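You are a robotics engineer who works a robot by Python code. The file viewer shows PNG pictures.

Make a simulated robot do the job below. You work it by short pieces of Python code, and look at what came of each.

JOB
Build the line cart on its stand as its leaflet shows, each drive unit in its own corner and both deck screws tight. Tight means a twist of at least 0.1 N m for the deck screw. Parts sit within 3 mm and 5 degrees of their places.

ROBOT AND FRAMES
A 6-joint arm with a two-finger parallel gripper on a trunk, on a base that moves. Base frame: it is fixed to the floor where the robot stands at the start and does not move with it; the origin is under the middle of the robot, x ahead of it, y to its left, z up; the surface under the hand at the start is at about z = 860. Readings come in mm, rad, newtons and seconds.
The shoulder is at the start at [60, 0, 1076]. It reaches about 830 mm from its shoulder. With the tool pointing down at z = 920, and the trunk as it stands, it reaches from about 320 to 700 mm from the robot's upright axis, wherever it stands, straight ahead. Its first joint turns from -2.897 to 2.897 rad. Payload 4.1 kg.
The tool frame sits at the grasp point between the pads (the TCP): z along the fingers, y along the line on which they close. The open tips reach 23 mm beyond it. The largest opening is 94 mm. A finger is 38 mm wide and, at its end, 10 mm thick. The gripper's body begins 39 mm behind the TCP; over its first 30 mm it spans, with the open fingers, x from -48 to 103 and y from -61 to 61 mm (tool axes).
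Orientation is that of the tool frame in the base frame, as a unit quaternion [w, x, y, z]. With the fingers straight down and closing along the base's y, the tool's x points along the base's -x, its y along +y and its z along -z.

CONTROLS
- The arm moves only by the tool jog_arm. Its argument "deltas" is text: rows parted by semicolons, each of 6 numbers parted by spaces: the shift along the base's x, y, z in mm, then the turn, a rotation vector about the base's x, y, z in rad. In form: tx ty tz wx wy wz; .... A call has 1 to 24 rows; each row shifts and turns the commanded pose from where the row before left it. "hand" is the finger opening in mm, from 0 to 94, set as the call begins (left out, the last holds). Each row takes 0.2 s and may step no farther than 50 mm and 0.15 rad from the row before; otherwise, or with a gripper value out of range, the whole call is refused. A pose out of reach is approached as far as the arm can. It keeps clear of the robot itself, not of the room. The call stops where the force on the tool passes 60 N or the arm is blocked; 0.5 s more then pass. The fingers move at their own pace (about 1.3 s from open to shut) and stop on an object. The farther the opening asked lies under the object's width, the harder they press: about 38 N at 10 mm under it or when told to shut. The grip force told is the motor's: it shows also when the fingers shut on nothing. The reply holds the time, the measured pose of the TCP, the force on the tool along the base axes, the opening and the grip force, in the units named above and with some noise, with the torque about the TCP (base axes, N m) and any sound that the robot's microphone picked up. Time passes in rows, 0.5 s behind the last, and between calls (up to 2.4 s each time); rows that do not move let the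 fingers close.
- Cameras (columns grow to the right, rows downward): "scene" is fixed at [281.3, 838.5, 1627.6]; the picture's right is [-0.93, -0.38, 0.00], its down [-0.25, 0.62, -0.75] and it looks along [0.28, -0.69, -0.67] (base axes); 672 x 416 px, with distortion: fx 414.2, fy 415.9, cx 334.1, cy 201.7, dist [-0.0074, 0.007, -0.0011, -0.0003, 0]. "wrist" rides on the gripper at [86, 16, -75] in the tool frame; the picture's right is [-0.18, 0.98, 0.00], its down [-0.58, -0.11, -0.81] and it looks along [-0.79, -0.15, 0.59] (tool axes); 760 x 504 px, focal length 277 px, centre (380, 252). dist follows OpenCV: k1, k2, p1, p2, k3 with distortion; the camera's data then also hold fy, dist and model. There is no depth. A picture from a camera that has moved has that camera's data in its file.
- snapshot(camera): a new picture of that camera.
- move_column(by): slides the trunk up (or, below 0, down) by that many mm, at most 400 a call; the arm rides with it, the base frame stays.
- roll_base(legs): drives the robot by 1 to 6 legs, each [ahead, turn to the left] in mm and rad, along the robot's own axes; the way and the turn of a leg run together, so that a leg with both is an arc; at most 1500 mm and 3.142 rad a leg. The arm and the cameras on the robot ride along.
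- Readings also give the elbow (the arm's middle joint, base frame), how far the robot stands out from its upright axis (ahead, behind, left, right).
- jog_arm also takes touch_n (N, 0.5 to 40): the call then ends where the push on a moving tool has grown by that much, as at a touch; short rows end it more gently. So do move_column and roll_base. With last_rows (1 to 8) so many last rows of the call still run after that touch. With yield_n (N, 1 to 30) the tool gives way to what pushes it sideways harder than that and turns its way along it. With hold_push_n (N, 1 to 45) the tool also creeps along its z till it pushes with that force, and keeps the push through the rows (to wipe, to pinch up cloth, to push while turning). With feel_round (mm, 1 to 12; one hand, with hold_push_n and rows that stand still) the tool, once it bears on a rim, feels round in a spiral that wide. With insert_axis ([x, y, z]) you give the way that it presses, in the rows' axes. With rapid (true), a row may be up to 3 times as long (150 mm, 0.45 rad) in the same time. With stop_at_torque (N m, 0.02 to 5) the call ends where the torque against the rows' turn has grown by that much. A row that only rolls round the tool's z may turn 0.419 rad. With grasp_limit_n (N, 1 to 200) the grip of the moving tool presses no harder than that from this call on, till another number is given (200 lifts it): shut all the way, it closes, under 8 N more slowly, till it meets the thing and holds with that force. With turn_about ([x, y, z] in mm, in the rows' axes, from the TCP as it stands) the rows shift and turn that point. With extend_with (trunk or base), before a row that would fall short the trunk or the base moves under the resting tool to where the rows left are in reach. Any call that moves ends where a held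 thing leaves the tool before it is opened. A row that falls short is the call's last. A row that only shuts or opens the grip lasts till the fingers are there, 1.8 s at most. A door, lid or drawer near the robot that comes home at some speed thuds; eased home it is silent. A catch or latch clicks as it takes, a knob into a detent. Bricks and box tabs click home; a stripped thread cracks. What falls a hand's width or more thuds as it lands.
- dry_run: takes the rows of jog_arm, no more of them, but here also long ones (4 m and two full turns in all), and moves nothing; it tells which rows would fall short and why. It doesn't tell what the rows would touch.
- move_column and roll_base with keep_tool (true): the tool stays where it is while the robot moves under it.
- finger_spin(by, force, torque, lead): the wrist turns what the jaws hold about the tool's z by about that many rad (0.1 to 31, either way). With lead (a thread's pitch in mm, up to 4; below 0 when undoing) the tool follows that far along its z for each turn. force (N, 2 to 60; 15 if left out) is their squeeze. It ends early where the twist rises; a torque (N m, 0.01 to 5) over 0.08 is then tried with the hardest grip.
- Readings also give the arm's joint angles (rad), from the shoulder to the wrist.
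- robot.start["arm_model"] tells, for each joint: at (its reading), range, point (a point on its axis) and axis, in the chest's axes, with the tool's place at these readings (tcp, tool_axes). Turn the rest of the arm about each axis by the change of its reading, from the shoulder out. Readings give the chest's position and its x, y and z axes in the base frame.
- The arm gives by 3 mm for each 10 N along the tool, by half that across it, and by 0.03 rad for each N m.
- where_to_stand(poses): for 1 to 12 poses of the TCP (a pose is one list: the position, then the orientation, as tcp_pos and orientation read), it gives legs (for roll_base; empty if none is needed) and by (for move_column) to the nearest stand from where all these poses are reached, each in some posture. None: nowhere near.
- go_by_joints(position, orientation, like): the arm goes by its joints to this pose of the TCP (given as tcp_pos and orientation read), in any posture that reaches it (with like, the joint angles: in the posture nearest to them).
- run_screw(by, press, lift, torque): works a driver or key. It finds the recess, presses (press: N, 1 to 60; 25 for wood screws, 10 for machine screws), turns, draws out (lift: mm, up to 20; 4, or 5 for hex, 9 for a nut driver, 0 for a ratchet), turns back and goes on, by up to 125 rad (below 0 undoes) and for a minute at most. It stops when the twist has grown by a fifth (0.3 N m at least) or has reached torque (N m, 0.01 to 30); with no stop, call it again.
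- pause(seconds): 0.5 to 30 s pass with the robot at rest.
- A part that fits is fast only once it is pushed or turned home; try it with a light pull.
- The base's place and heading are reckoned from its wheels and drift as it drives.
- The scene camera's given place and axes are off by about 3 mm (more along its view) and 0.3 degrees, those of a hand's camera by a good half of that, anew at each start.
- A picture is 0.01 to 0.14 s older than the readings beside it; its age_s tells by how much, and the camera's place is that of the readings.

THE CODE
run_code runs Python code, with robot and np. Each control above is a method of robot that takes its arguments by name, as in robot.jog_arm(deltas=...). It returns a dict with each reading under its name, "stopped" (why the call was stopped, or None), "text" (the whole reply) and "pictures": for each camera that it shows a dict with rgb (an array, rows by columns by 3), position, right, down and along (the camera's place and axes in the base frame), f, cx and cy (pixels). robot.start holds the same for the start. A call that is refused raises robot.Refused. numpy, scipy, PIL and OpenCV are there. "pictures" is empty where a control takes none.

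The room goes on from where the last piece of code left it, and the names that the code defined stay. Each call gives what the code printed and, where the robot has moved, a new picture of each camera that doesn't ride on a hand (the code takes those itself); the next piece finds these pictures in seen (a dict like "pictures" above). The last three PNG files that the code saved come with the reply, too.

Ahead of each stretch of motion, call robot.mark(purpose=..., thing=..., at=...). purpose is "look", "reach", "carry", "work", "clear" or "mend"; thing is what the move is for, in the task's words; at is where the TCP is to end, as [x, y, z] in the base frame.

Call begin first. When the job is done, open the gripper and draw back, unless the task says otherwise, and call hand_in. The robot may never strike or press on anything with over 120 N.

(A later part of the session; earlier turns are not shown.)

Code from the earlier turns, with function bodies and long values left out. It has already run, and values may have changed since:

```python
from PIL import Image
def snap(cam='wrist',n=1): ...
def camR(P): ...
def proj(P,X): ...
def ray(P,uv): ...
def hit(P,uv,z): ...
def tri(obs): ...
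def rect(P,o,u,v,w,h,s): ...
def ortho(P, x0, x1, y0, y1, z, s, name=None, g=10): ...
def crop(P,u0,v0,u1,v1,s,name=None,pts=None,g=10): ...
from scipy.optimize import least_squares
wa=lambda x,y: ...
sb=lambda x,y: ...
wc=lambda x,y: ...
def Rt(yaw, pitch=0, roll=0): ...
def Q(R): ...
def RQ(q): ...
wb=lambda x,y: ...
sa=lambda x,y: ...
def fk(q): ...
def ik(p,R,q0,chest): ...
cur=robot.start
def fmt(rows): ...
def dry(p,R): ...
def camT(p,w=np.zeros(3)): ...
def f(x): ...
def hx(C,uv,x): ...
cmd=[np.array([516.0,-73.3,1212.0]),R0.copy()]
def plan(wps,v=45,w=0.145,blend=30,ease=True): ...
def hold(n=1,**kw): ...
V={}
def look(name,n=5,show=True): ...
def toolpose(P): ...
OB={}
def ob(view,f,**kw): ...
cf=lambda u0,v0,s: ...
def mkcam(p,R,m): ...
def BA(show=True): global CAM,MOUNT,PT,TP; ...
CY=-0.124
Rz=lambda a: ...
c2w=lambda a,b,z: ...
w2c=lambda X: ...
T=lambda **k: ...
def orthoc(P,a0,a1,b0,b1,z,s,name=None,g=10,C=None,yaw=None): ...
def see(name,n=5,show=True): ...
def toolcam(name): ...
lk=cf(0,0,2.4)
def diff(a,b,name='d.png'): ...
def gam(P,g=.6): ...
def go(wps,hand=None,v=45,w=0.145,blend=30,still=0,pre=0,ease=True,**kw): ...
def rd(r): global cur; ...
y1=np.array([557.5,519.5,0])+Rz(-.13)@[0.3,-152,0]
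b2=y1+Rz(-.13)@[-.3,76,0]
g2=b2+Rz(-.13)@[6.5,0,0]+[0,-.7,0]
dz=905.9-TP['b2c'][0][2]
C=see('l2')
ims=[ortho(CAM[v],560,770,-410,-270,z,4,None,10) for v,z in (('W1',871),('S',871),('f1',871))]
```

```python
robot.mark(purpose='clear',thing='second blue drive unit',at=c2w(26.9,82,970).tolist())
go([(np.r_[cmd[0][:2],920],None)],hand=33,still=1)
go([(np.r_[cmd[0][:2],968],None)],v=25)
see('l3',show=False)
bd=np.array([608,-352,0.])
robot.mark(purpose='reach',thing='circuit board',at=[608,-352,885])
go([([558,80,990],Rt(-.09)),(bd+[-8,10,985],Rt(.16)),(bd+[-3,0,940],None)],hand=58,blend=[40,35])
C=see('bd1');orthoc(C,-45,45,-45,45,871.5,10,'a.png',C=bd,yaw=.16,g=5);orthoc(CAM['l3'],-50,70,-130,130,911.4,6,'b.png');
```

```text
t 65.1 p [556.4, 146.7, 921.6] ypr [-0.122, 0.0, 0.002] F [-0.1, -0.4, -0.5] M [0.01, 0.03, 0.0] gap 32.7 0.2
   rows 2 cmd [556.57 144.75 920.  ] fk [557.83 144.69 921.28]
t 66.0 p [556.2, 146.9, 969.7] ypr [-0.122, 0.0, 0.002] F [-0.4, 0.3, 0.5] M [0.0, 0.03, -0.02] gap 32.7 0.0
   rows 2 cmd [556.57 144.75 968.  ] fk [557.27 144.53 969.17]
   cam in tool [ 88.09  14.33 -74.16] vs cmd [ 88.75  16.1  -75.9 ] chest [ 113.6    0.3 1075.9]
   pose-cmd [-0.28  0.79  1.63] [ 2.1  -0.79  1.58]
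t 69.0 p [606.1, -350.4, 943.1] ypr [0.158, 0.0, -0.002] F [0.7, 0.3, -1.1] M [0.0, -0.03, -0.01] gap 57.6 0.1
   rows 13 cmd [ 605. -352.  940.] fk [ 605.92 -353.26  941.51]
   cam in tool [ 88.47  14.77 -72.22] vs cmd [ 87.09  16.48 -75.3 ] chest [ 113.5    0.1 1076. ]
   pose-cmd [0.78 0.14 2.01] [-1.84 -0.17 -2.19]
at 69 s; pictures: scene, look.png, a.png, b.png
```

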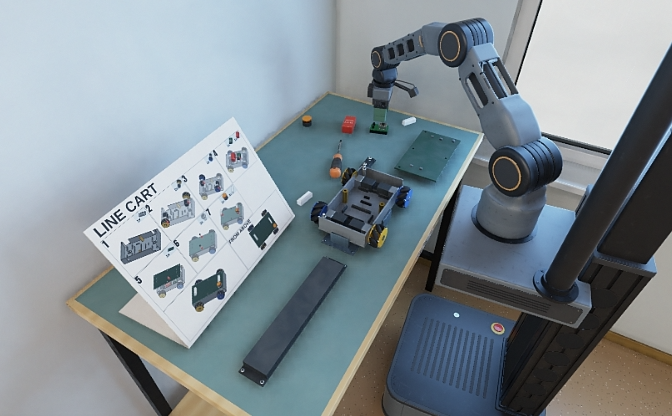

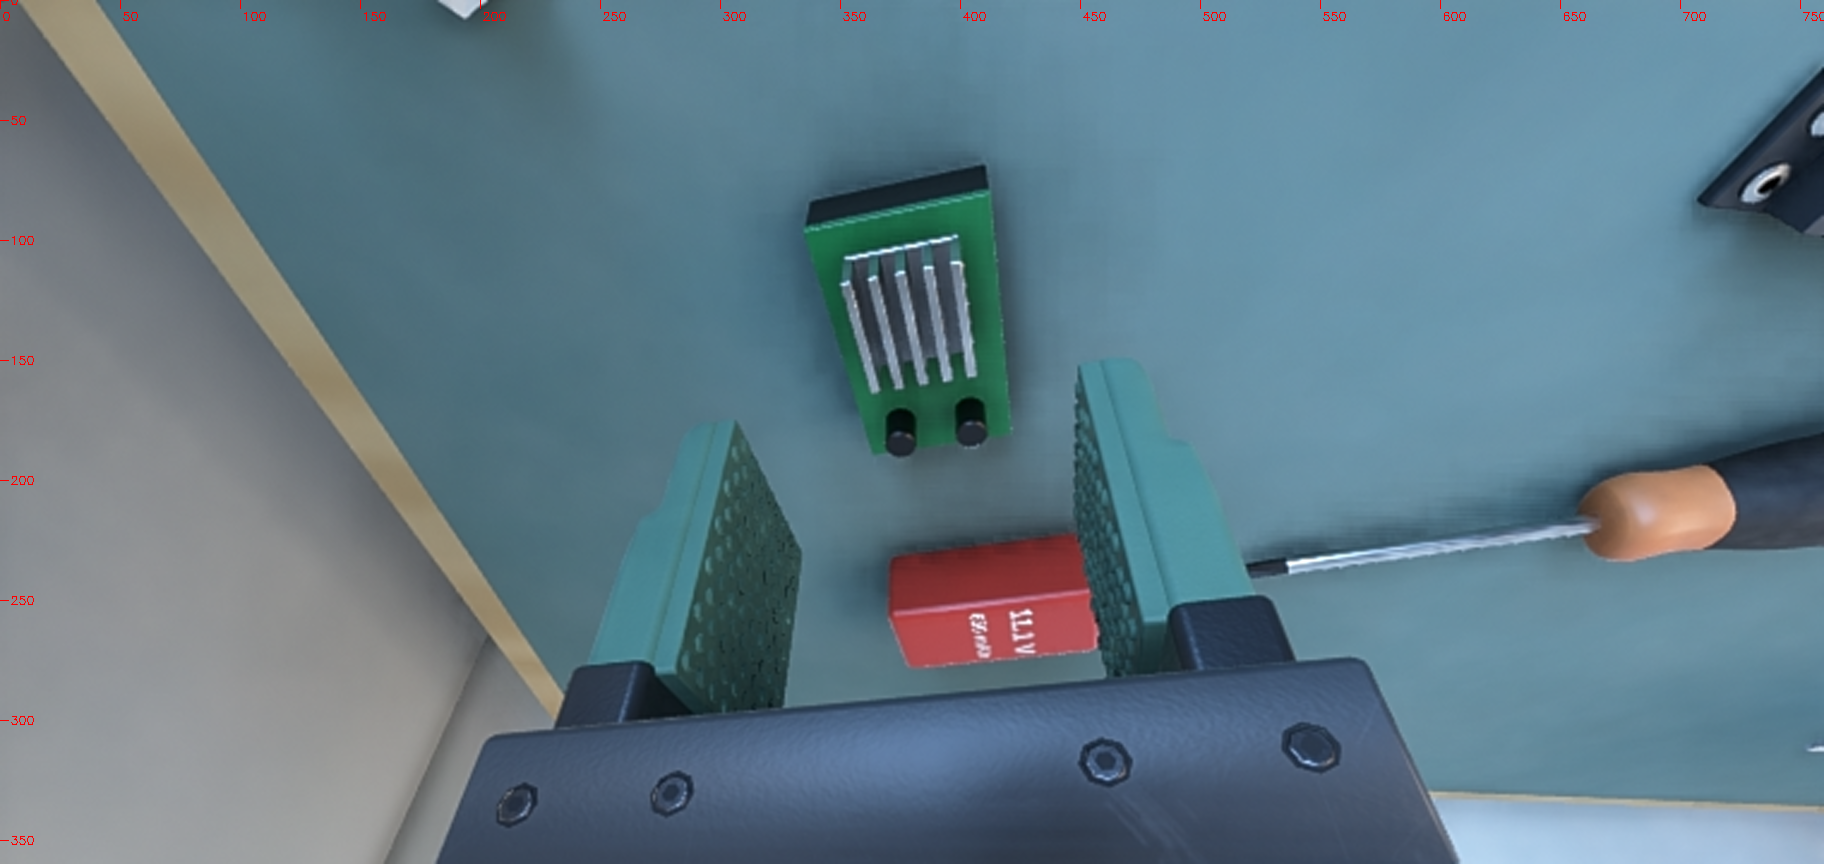

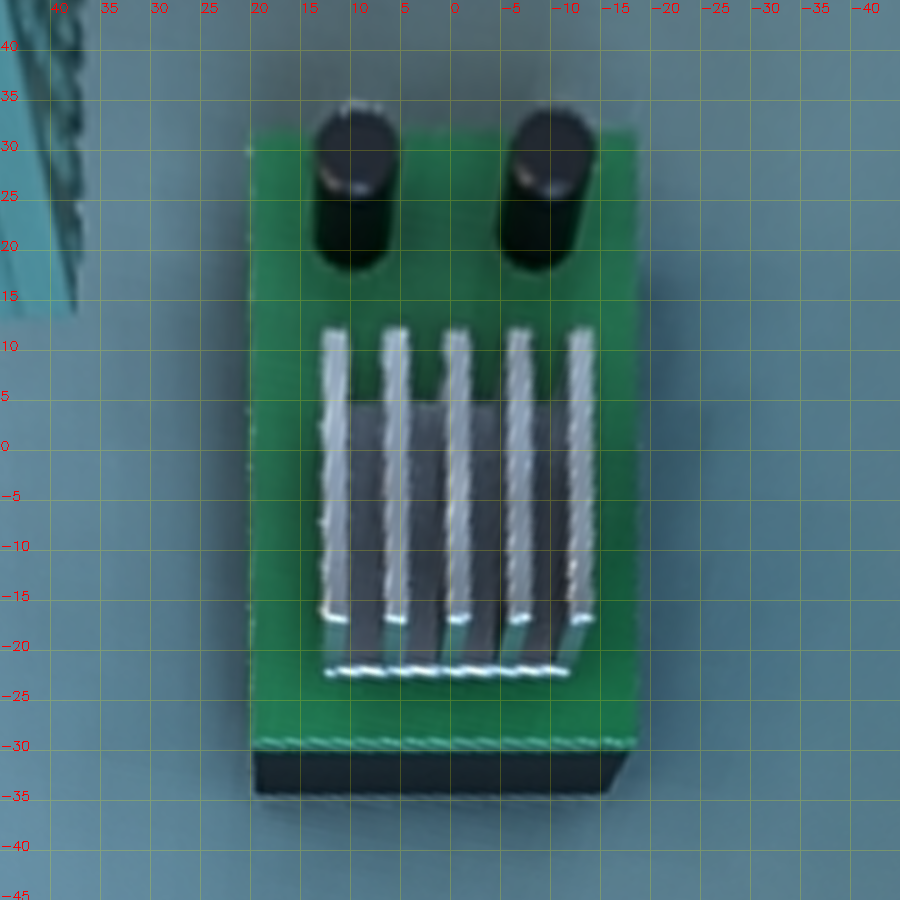

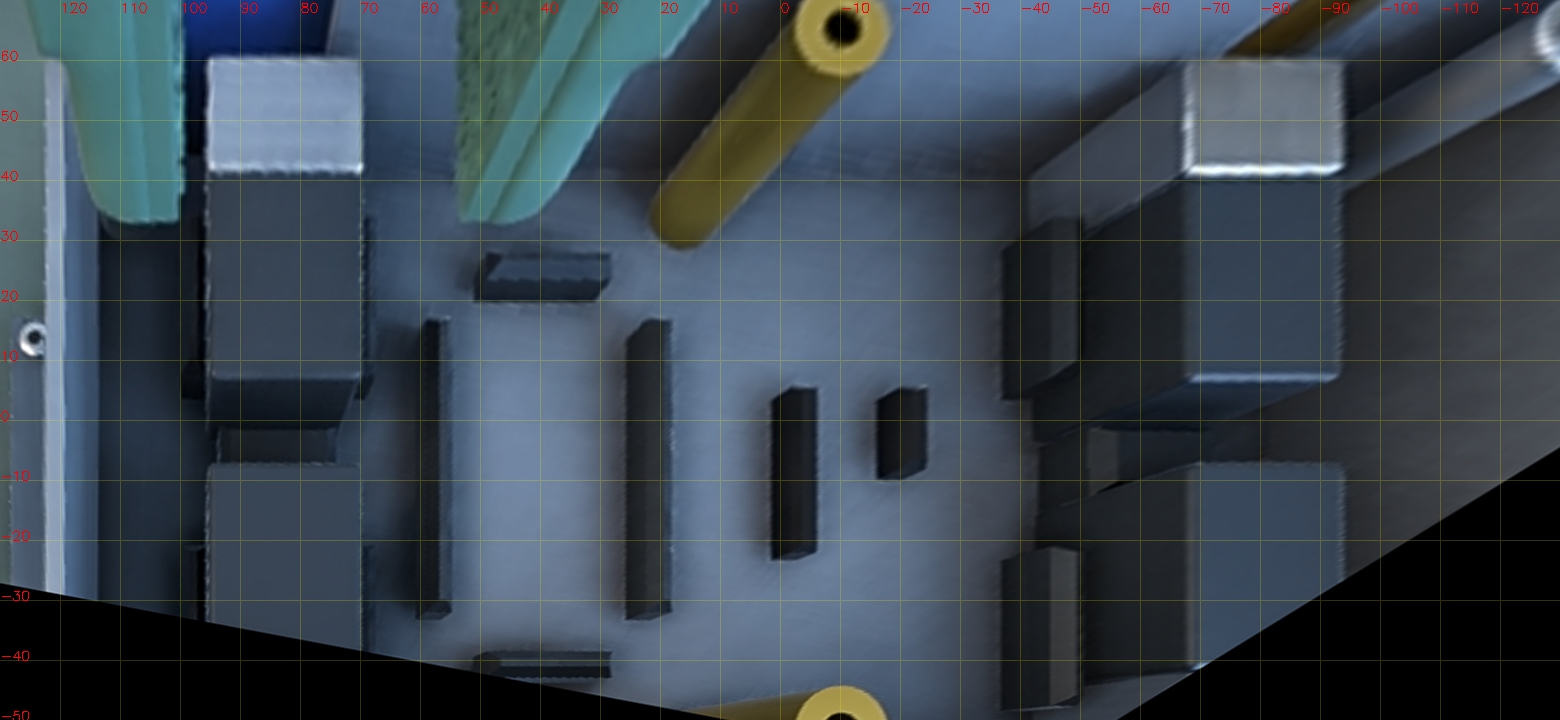

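```python
gb=bd+Rz(.16)@[.8,.7,0]-[.7,.1,0]
go([(gb+[0,0,905],Rt(.161)),(gb+[0,0,884.5],None)],v=22,blend=10)
hold(1,hand=0)
C=see('bd2');print(TP['bd2'][0]);dz=871.5-TP['bd2'][0][2];ortho(toolcam('bd2'),-45,45,-40,40,dz,10,'b.png',5);crop(V['bd2'],290,100,460,280,7,'a.png');
```

```text
t 70.3 p [608.4, -349.8, 885.6] ypr [0.158, 0.0, -0.002] F [-0.1, -0.1, 0.4] M [0.0, 0.02, 0.0] gap 57.6 0.0
   rows 4 cmd [ 607.98 -351.28  884.5 ] fk [ 607.99 -352.76  885.06]
t 71.2 p [608.5, -349.8, 885.5] ypr [0.158, 0.0, -0.002] F [0.3, 0.1, 0.7] M [-0.02, 0.04, -0.03] gap 37.3 38.2
   >> mean force: [0.06, 0.34, 0.19]
   cam in tool [ 87.96  15.4  -72.82] vs cmd [ 87.15  17.17 -73.8 ] chest [ 113.5    0.2 1076. ]
   pose-cmd [0.23 0.2  0.49] [-2.54 -0.09 -3.39]
[ 608.21 -351.08  884.99]
at 71 s; pictures: scene, look.png, b.png, a.png
```

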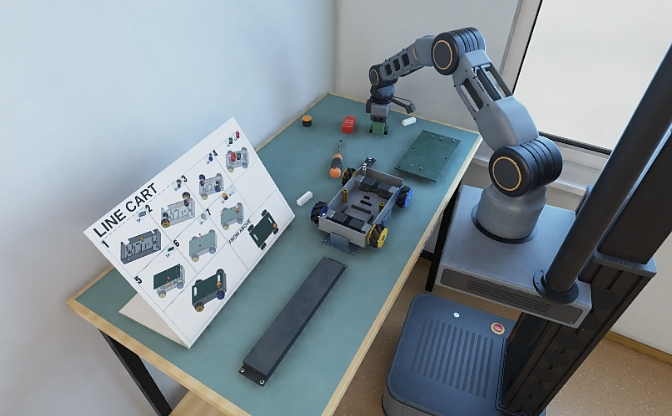

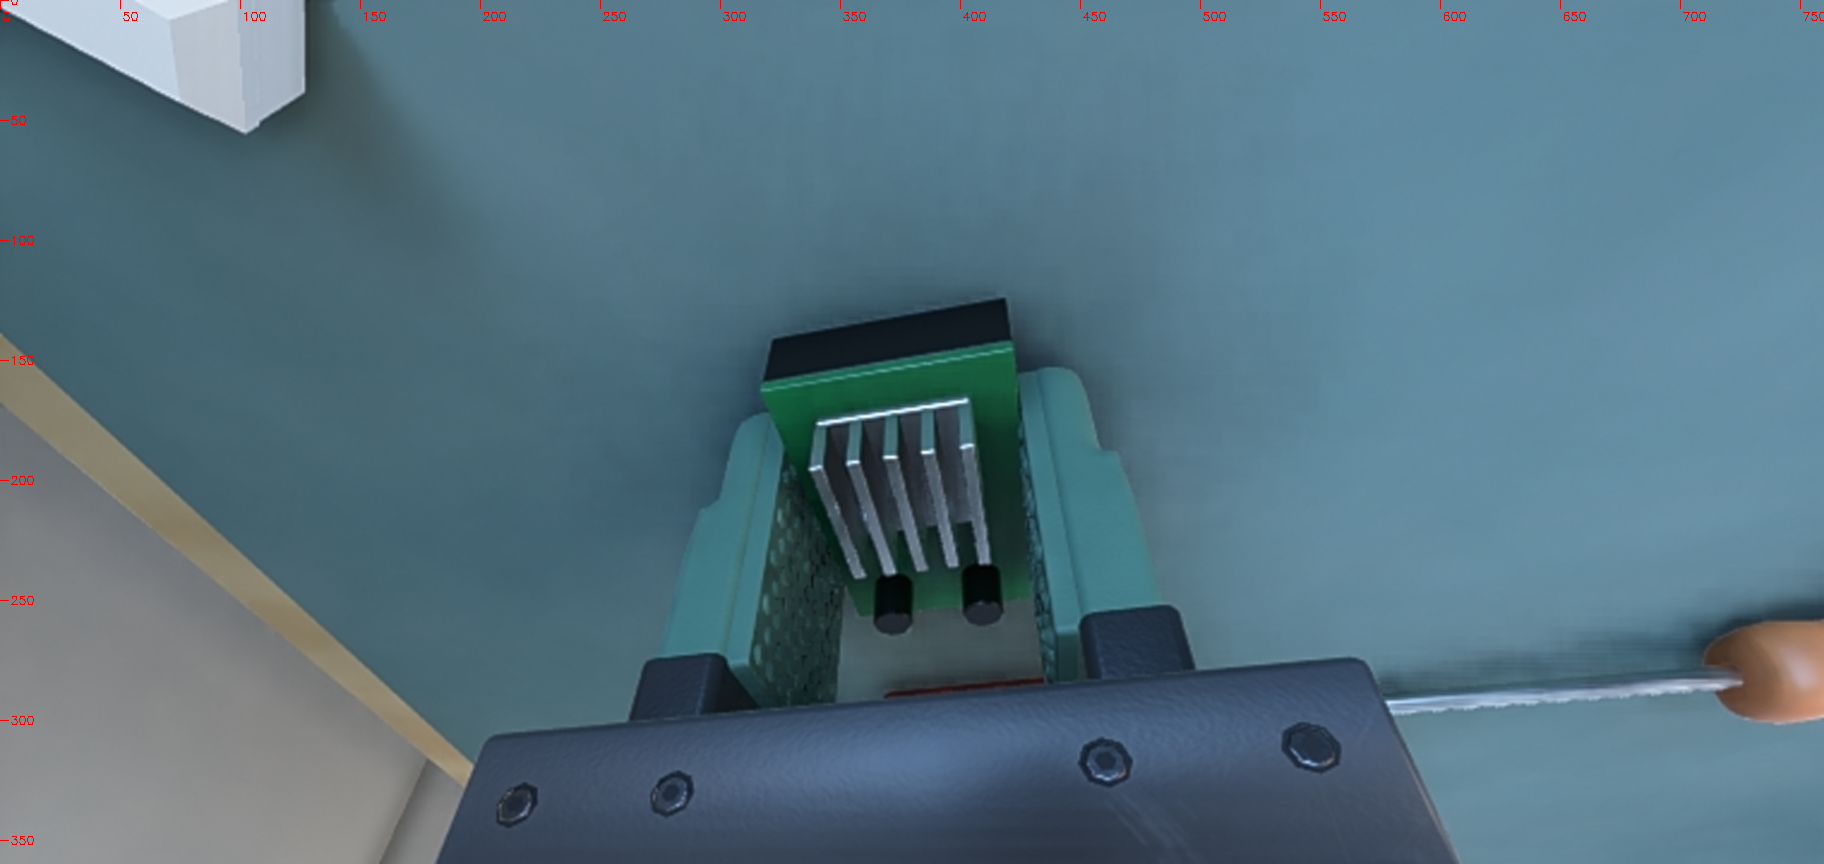

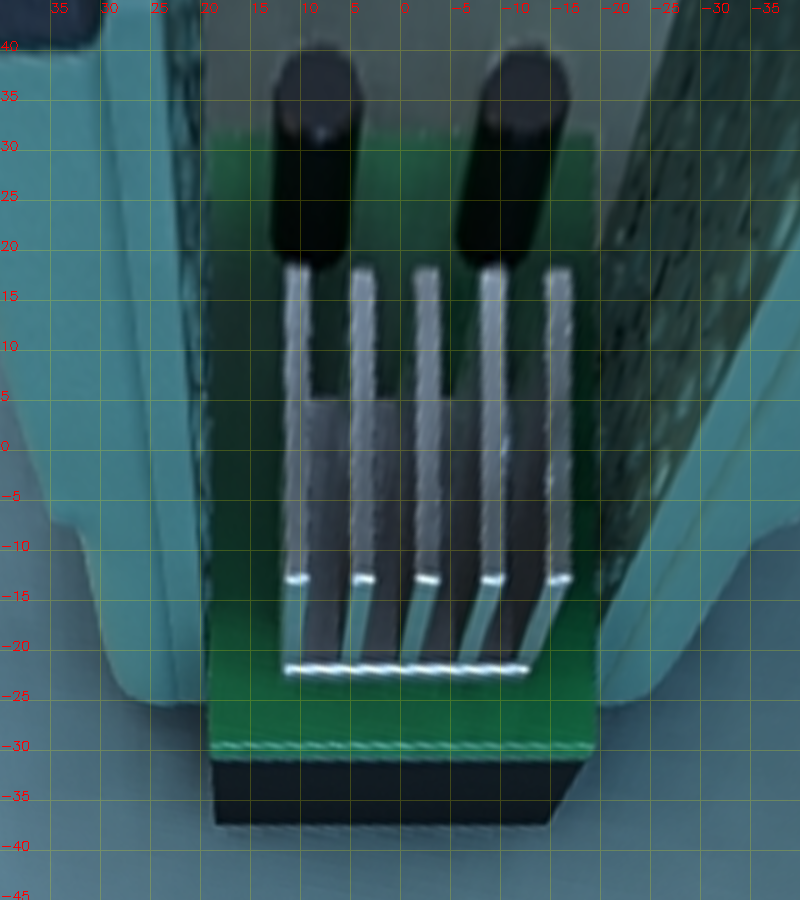

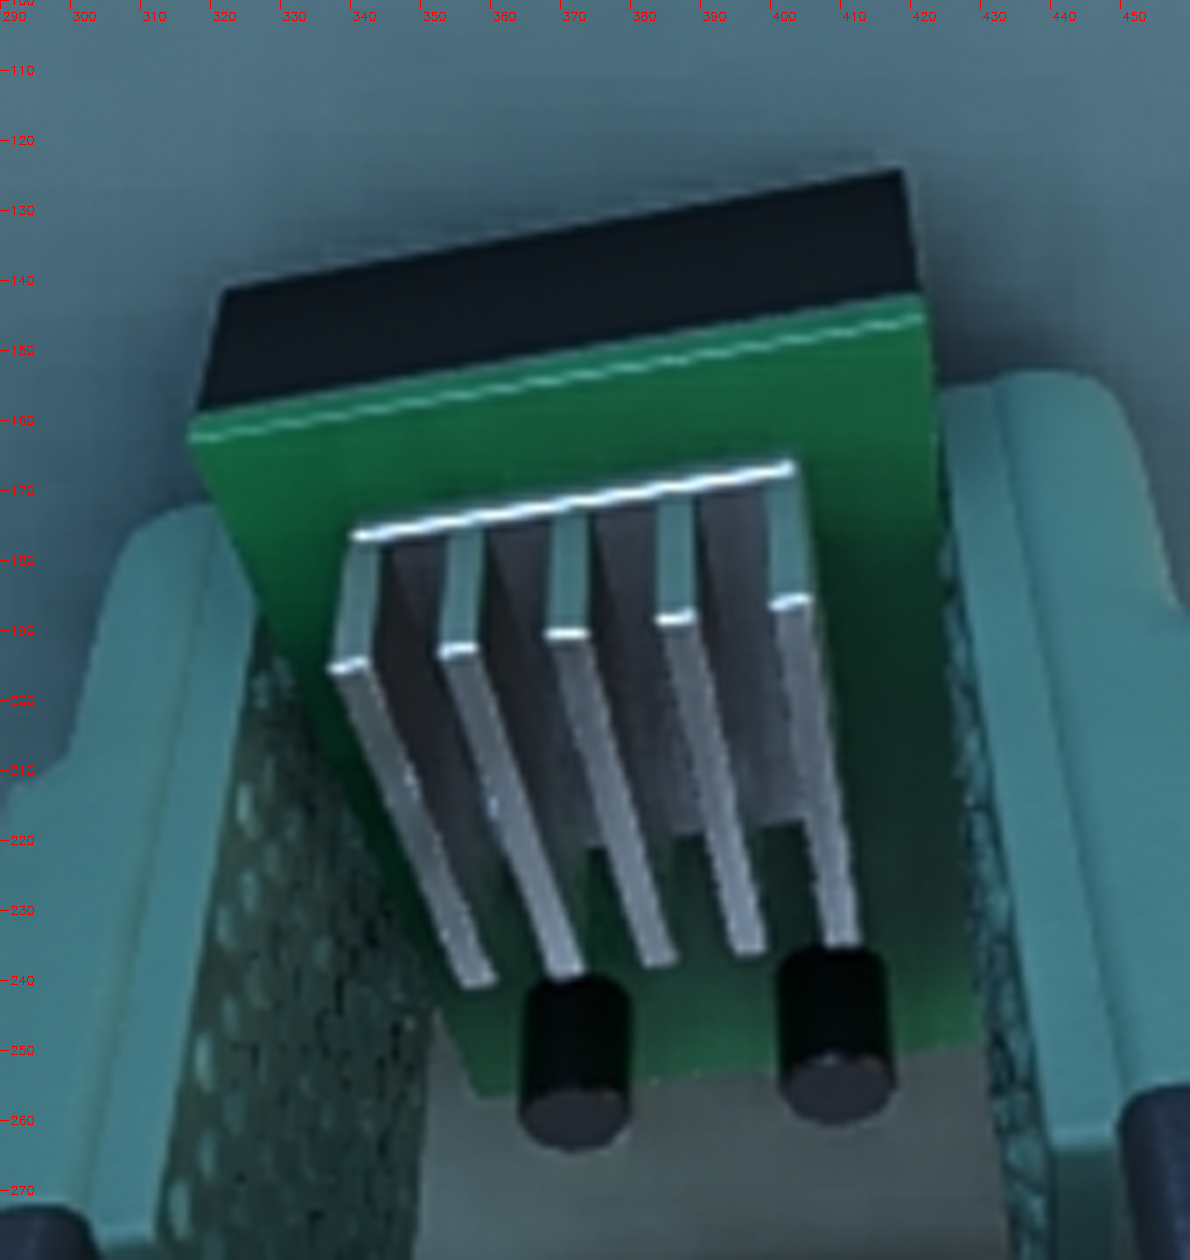

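```python
ob('bd1',lk,bdNR=(803,231),bdNL=(992,194),bdFR=(873,455),bdFL=(1012,433),bdNLb=(986,164),bdNRb=(811,200),batNR=(890,612),batFR=(909,668),tip=(0,0));del OB['tip']['bd1']
ob('f1',lk,bdNR=(213,582),bdNL=(254,555),bdFL=(390,623),bdNLb=(271,534),batNR=(435,713),batNL=(512,684),batFL=(566,705),batNLb=(528,647))
ob('f2',lk,bdNR=(94,717),bdNL=(143,697),bdFL=(311,755),bdNLb=(162,668))
ob('W1',lk,bdNR=(454,264),bdNL=(501,239),bdFL=(571,329),bdFR=(529,349),batNR=(577,426),batNL=(651,400),batFL=(679,436),batNLb=(659,380))
ob('l1',lk,batNR=(200,735),batNL=(267,708),batFL=(331,731),batFR=(265,754),batNLb=(281,672),postF=(648,472),rs1=(1305,44),rk1=(1366,78),hL0=(477,161),hS0=(448,244),bR0=(554,73))
BA(False)
for k in 'bdNR bdNL bdFR bdFL bdNLb batNR batNL batFL batFR batNLb'.split(): print(k,PT[k],'%.1f'%max(np.abs(proj(CAM[v],PT[k][None])[0]-uv).max() for v,uv in OB[k].items()))
f_=cf(290,100,7);TC=toolcam('bd2')
o=np.array([f_(186,440),f_(928,316),f_(478,1101),f_(223,290),f_(904,167)])
def f(x):
    c,L,zt,H=x;W=19
    return (proj(TC,[[c-L/2,-W,zt],[c-L/2,W,zt],[c+L/2,-W,zt],[c-L/2,-W,zt-H],[c-L/2,W,zt-H]])-o).ravel()
s=least_squares(f,[0,60,-13,11]);print(s.x,s.fun)
```

```text
mount [ 87.14  14.77 -73.24] [ 0.91  0.99 -1.9 ] [ 18.55  22.88 -28.83   0.85] S [-0.09  2.21 -1.34] [ 1.2   1.2  -4.28] cost 99.75007219485587 361
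  W0 [ 1.07 -0.19 -0.04] [-0.12 -0.13  0.29]
  W1 [ 0.15 -0.26  0.09] [-1.12 -0.49  0.33]
  bd1 [-0.54  0.06 -0.2 ] [-0.1   0.08  0.18]
  c1 [-0.02  0.04 -0.16] [-0.93 -0.06 -0.4 ]
  f1 [-0.45  0.53 -0.42] [-0.67  0.2   0.97]
  f2 [0.11 0.13 0.56] [-0.49 -0.25 -0.77]
  l1 [0.2  0.   0.39] [ 1.06  0.45 -0.52]
  n1 [ 0.21 -0.13  0.24] [1.24 0.46 0.57]
  n2 [ 0.15  0.02 -0.04] [ 0.76  0.38 -0.58]
  r1 [ 0.36 -0.28  0.44] [ 0.21 -0.41  0.11]
  r2 [-0.13 -0.43 -0.25] [ 0.43 -0.47  0.36]
  y1a [ 0.1   0.63 -0.49] [ 0.45 -0.14 -0.17]
  y2a [-0.33 -0.22 -0.06] [-0.28  0.13 -0.06]
bdNR [ 580.94 -374.94  872.86] 0.6
bdNL [ 574.9  -336.81  872.78] 1.7
bdFR [ 640.5  -365.13  873.13] 0.5
bdFL [ 632.95 -327.61  873.69] 0.6
bdNLb [ 574.52 -337.14  860.15] 0.3
batNR [ 697.87 -363.13  885.87] 0.7
batNL [ 690.83 -300.27  881.52] 1.3
batFL [ 726.02 -296.16  879.21] 1.3
batFR [ 732.66 -357.97  886.24] 0.4
batNLb [ 686.59 -296.42  860.95] 0.7
[ -0.26  60.53 -12.1   13.64] [ 0.31 -0.06 -0.12  0.11 -0.09  0.04 -0.33 -0.14 -0.07  0.08]
at 71 s; pictures: none, as the robot has not moved
```

```python
robot.mark(purpose='carry',thing='circuit board',at=c2w(0.3,-30.3,911).tolist())
go([(gb+[0,0,975],None),(c2w(0,-31,985),Rt(CY)),(c2w(0,-31,935),None)],blend=[40,20])
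C=see('bd3');print(w2c(TP['bd3'][0]));orthoc(C,-70,70,-130,70,924.2,7,'a.png');orthoc(C,-60,50,-100,60,885.7,9,'b.png',g=5);
```

```text
t 74.3 p [516.2, 38.1, 937.0] ypr [-0.12, 0.002, -0.0] F [-0.2, 0.1, -0.7] M [0.01, 0.0, -0.03] gap 37.3 38.1
   rows 13 cmd [515.97  36.44 935.  ] fk [517.27  36.81 936.11]
   cam in tool [ 86.68  16.74 -72.93] vs cmd [ 86.57  18.09 -75.1 ] chest [ 113.4    0.3 1076. ]
   pose-cmd [0.85 1.4  1.35] [0.35 2.89 3.48]
[  0.67 -29.51 936.35]
at 74 s; pictures: scene, look.png, a.png, b.png
```

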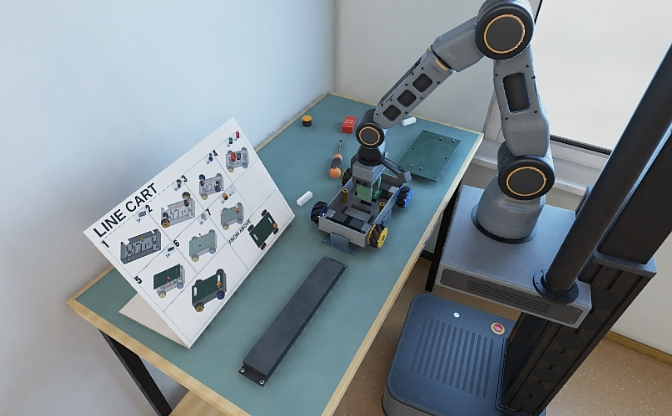

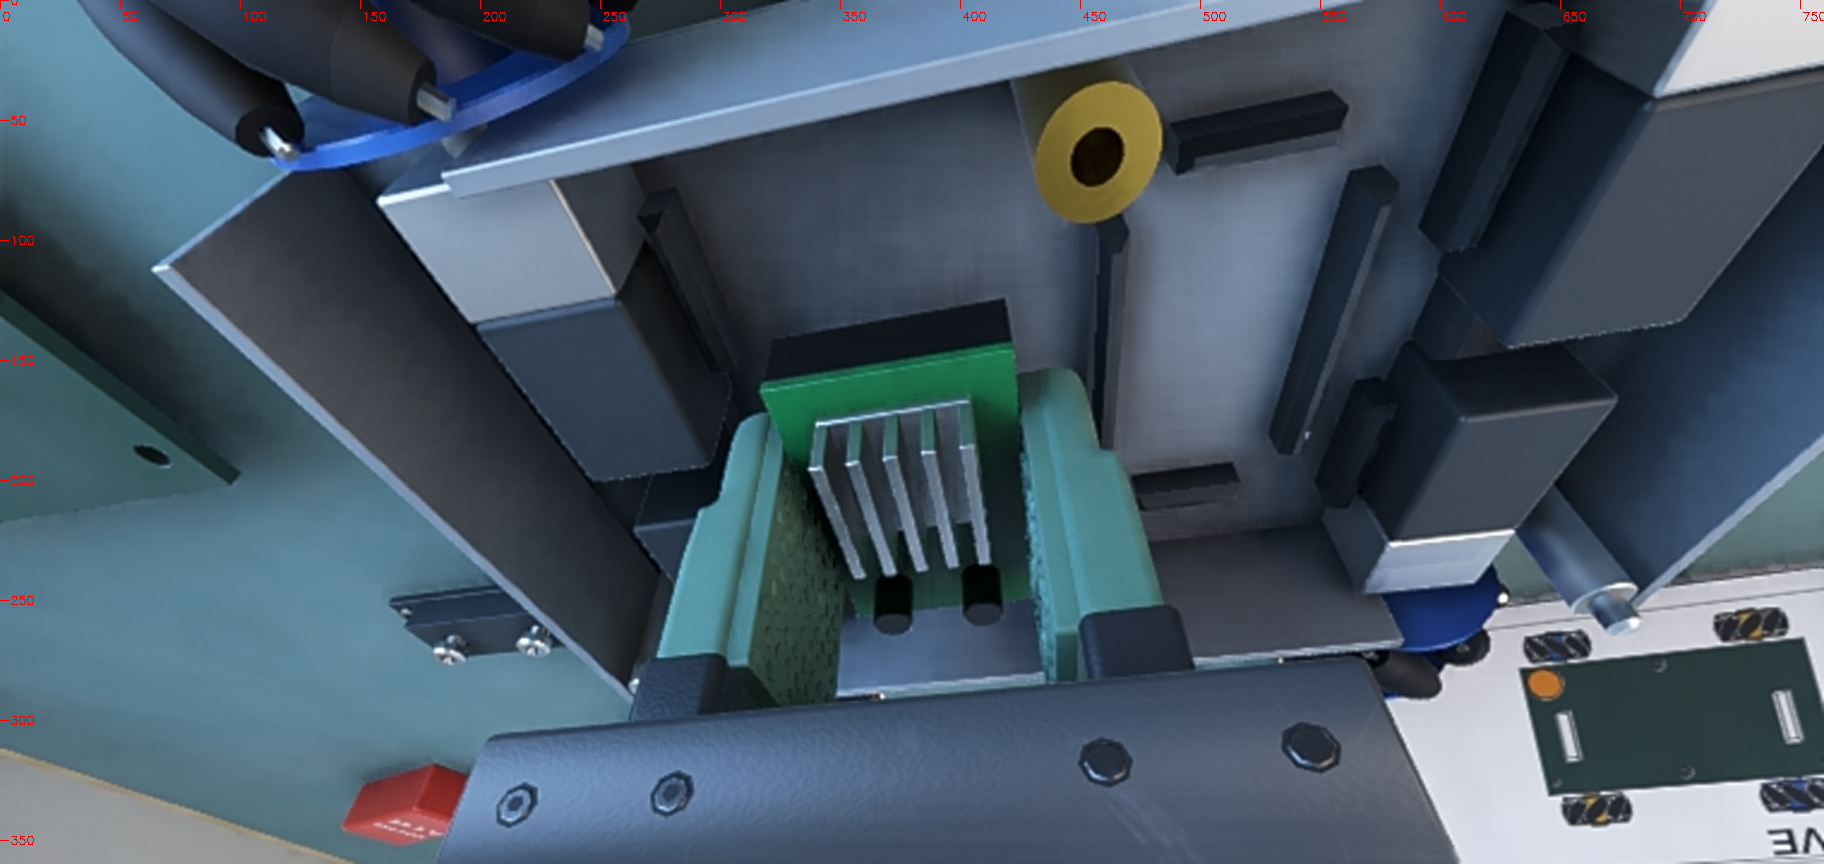

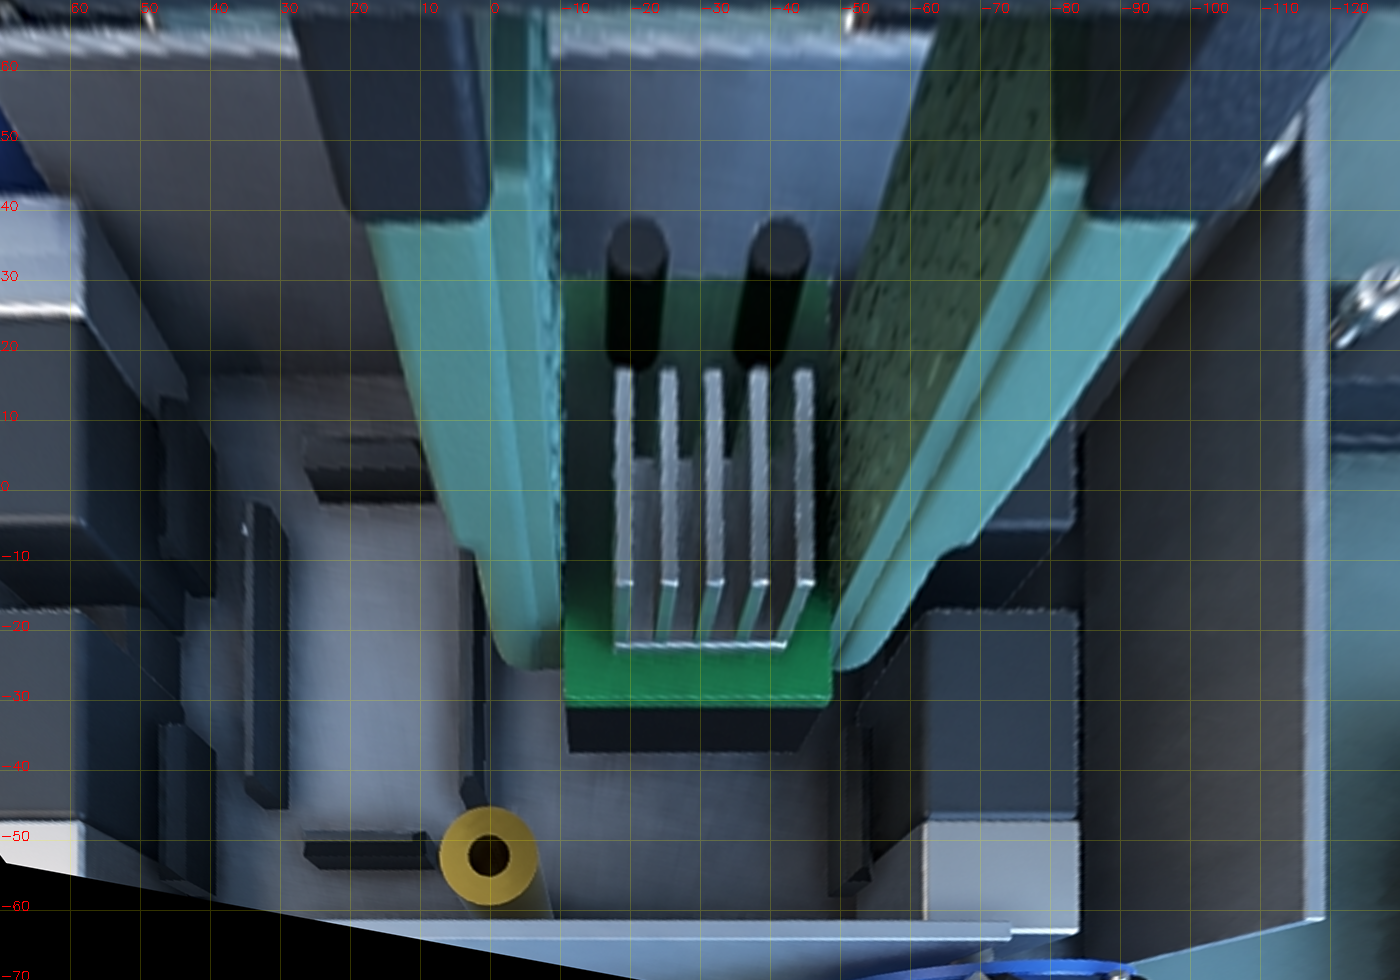

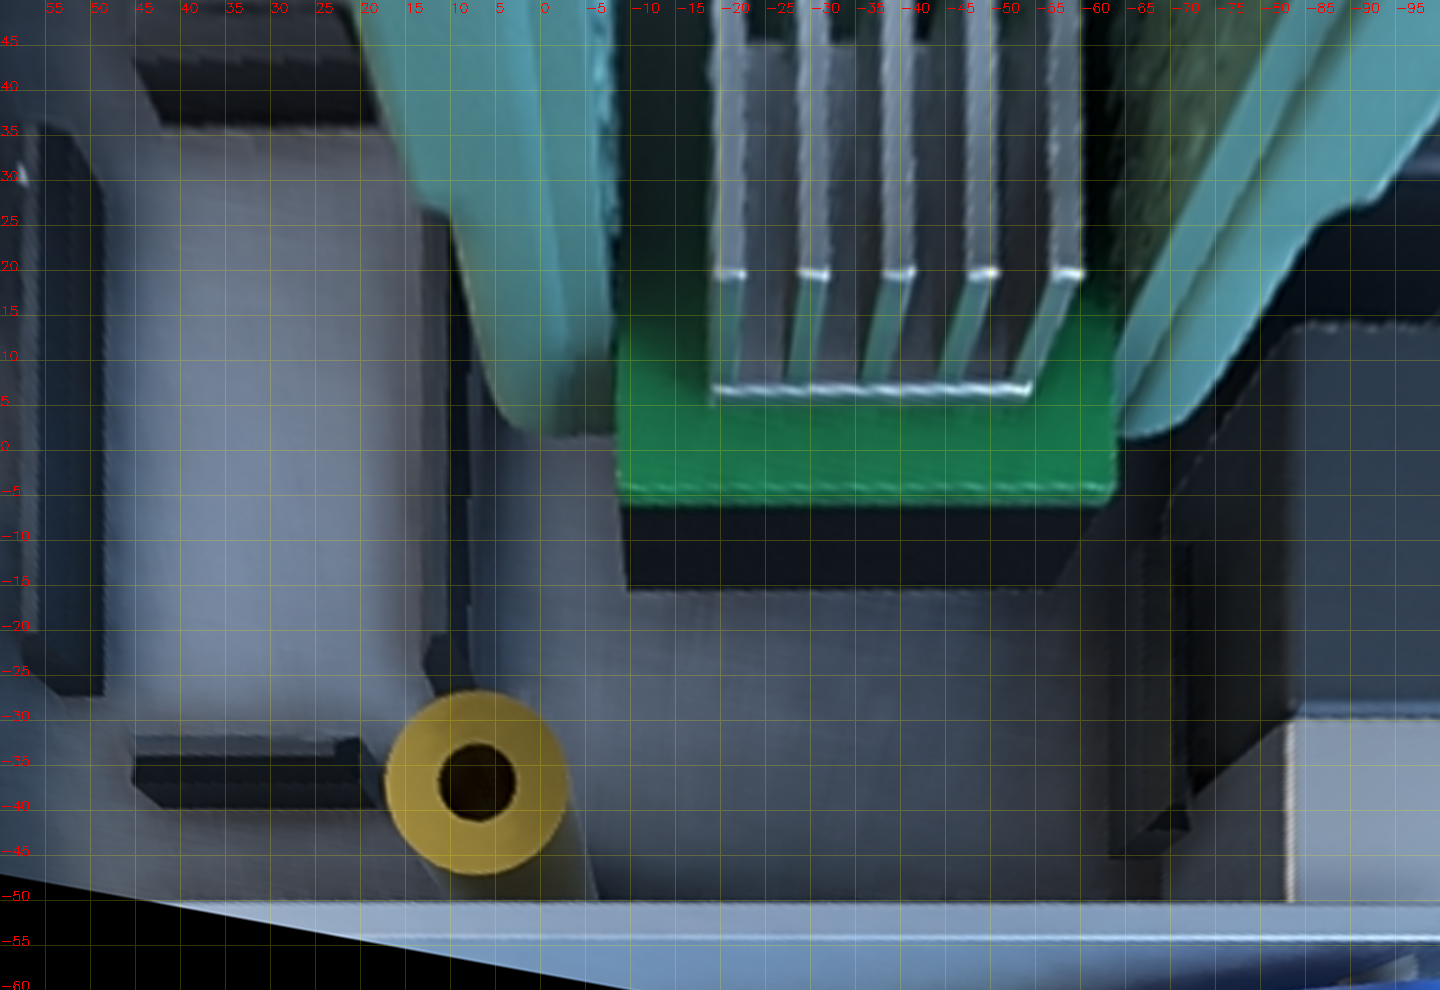

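```python
go([(c2w(0.1,-31.4,925),Rt(CY-.002)),(c2w(0.1,-31.4,907),None)],v=4,blend=3,touch_n=7,ease=False)
C=see('bd4');print(w2c(TP['bd4'][0]));orthoc(C,-60,50,-100,60,885.7,9,'b.png',g=5);
```

```text
t 76.1 p [517.2, 38.2, 910.7] ypr [-0.118, -0.0, -0.002] F [-1.1, 0.8, 4.5] M [-0.04, -0.01, -0.05] gap 37.3 37.5
   >> heard: snap
   rows 8 cmd [516.02  36.03 907.  ] fk [518.17  35.73 910.45]
   cam in tool [ 87.92  15.3  -74.24] vs cmd [ 87.15  17.05 -77.9 ] chest [ 113.3    0.3 1076.1]
   pose-cmd [1.3  1.03 3.73] [-2.33  0.35  5.85]
[  1.26 -30.22 910.73]
at 76 s; pictures: scene, look.png, b.png
```

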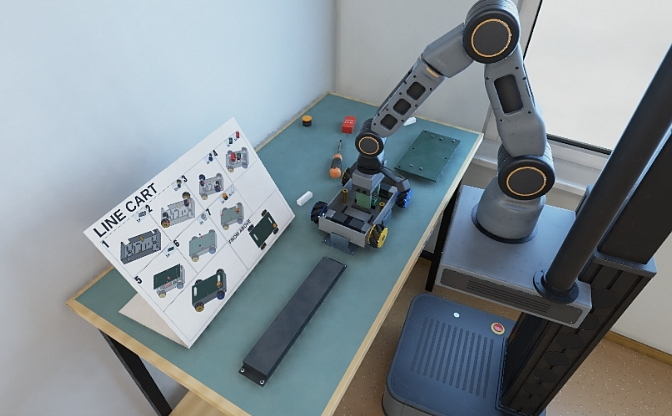

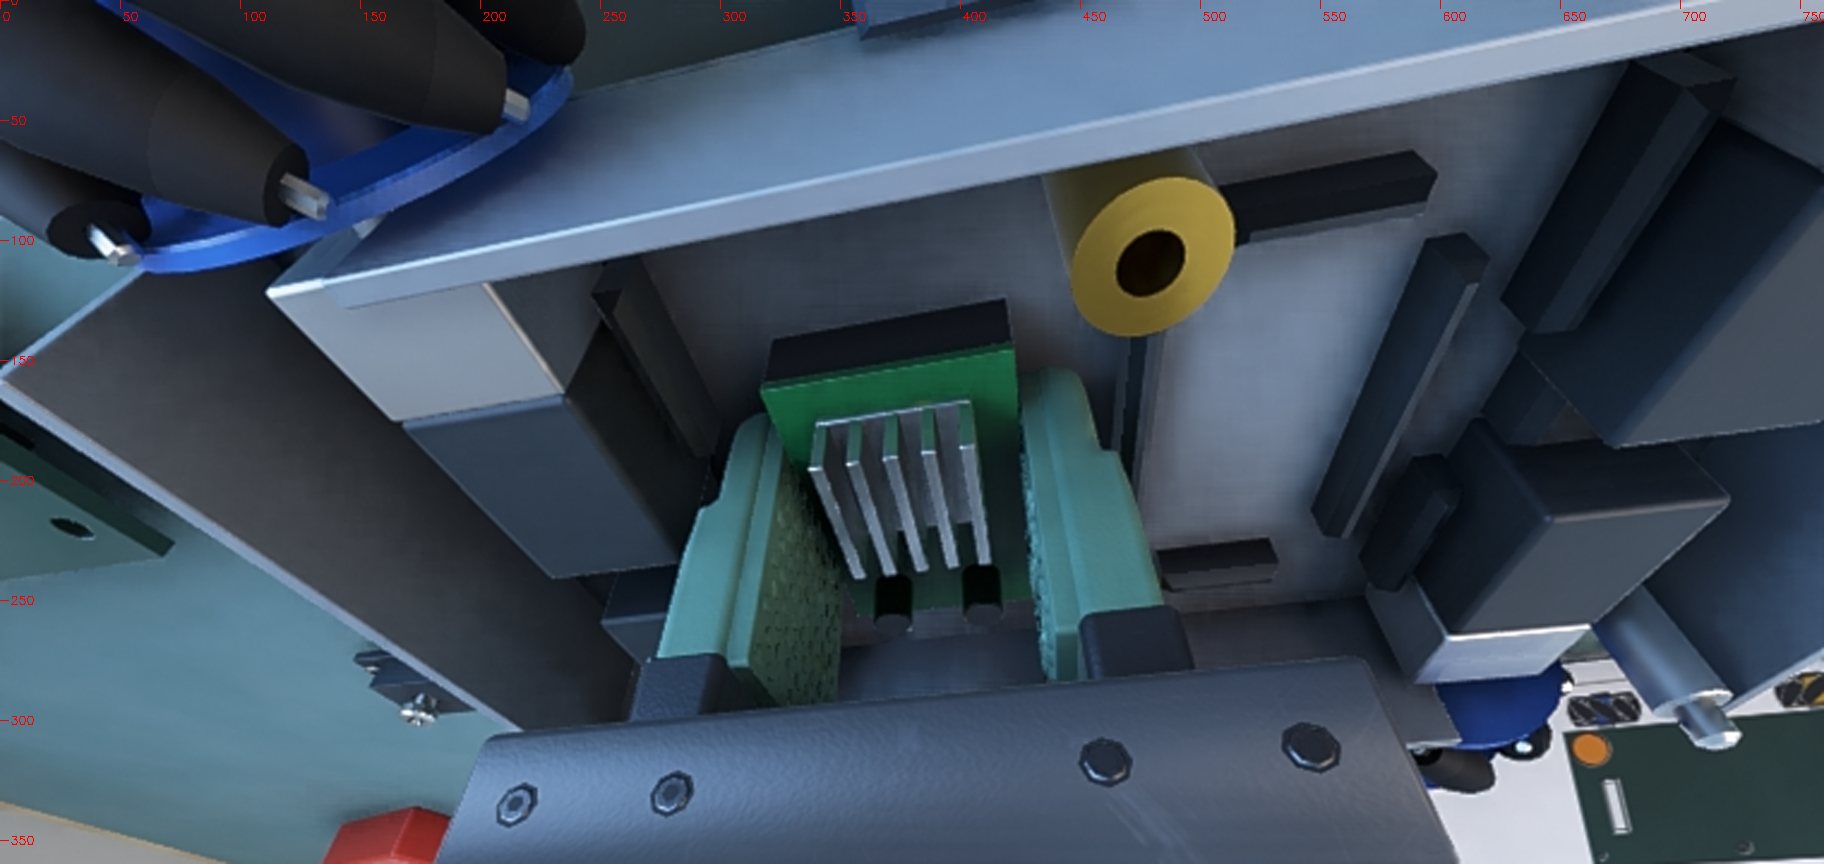

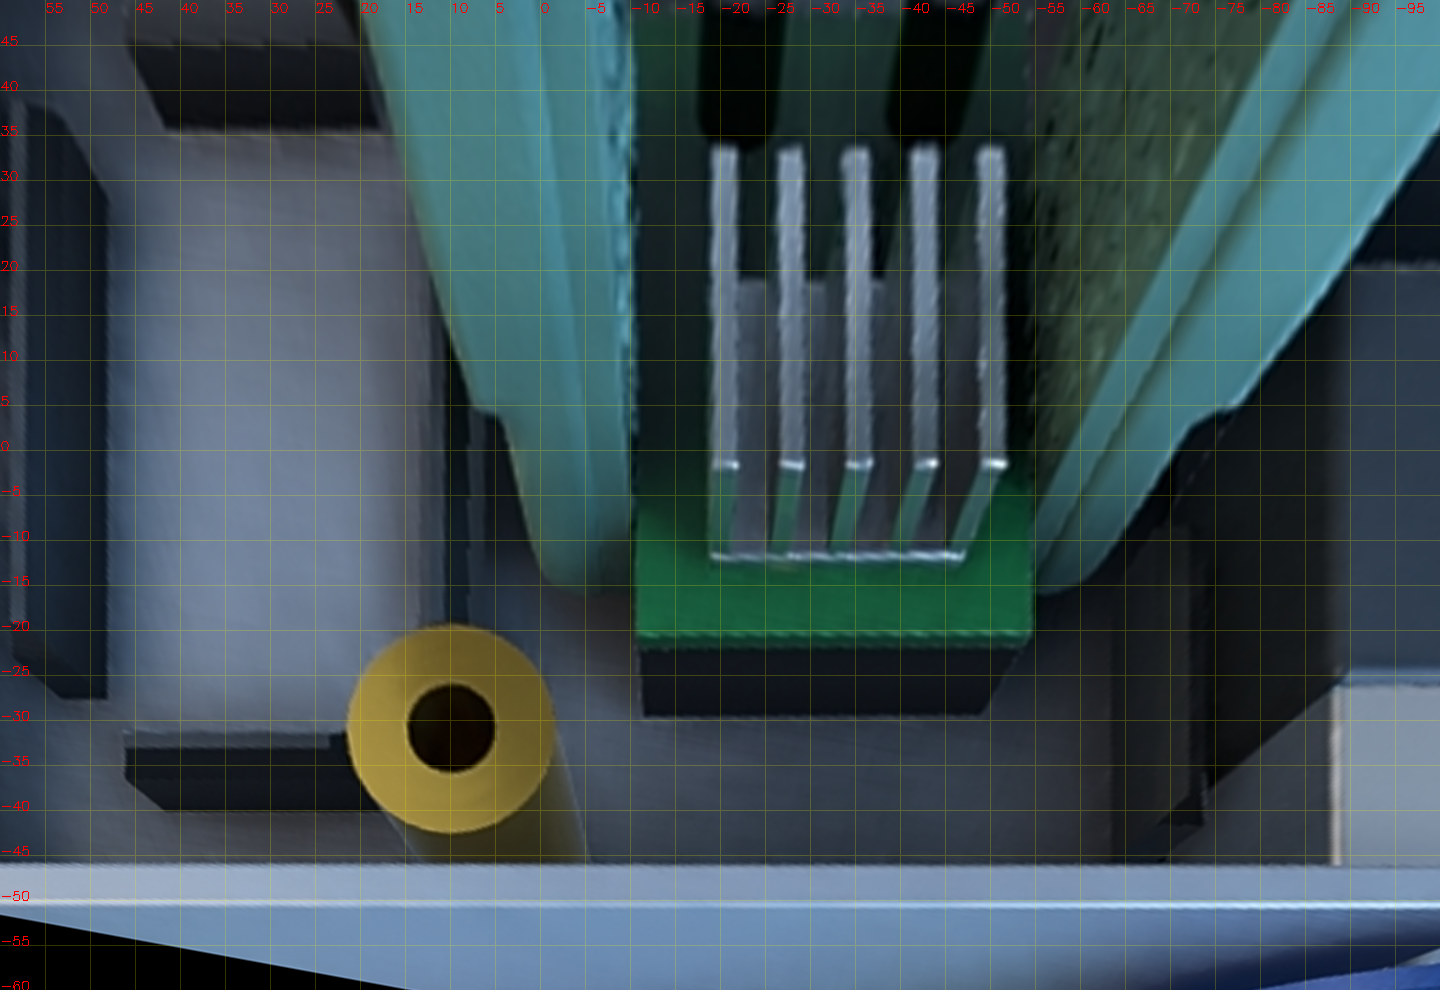

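```python
robot.mark(purpose='work',thing='circuit board',at=c2w(0.3,-30.3,911).tolist())
go([(np.r_[cmd[0][:2],911.3],None)],v=5,still=3)
see('bd5',show=False);diff('bd4','bd5')
bt=np.array([711,-326,0.])
ims=[orthoc(CAM[v],-35,35,-50,50,z,6,None,5,C=bt,yaw=.15) for v,z in (('W1',885),('bd1',885),('f1',885))];Image.fromarray(np.hstack(ims)).save('b.png')
```

```text
t 77.0 p [517.2, 38.2, 910.7] ypr [-0.118, 0.002, -0.0] F [0.3, 0.4, -5.2] M [-0.04, -0.08, -0.02] gap 37.3 38.1
   >> mean force: [0.1, -0.05, -5.89]
   rows 4 cmd [516.02  36.03 911.3 ] fk [517.36  36.34 910.73]
   cam in tool [ 88.08  15.44 -74.03] vs cmd [ 87.15  17.05 -73.6 ] chest [ 113.8    0.3 1075.9]
   pose-cmd [ 1.01  1.26 -0.52] [-1.66  1.52  6.45]
at 77 s; pictures: scene, d.png, b.png
```

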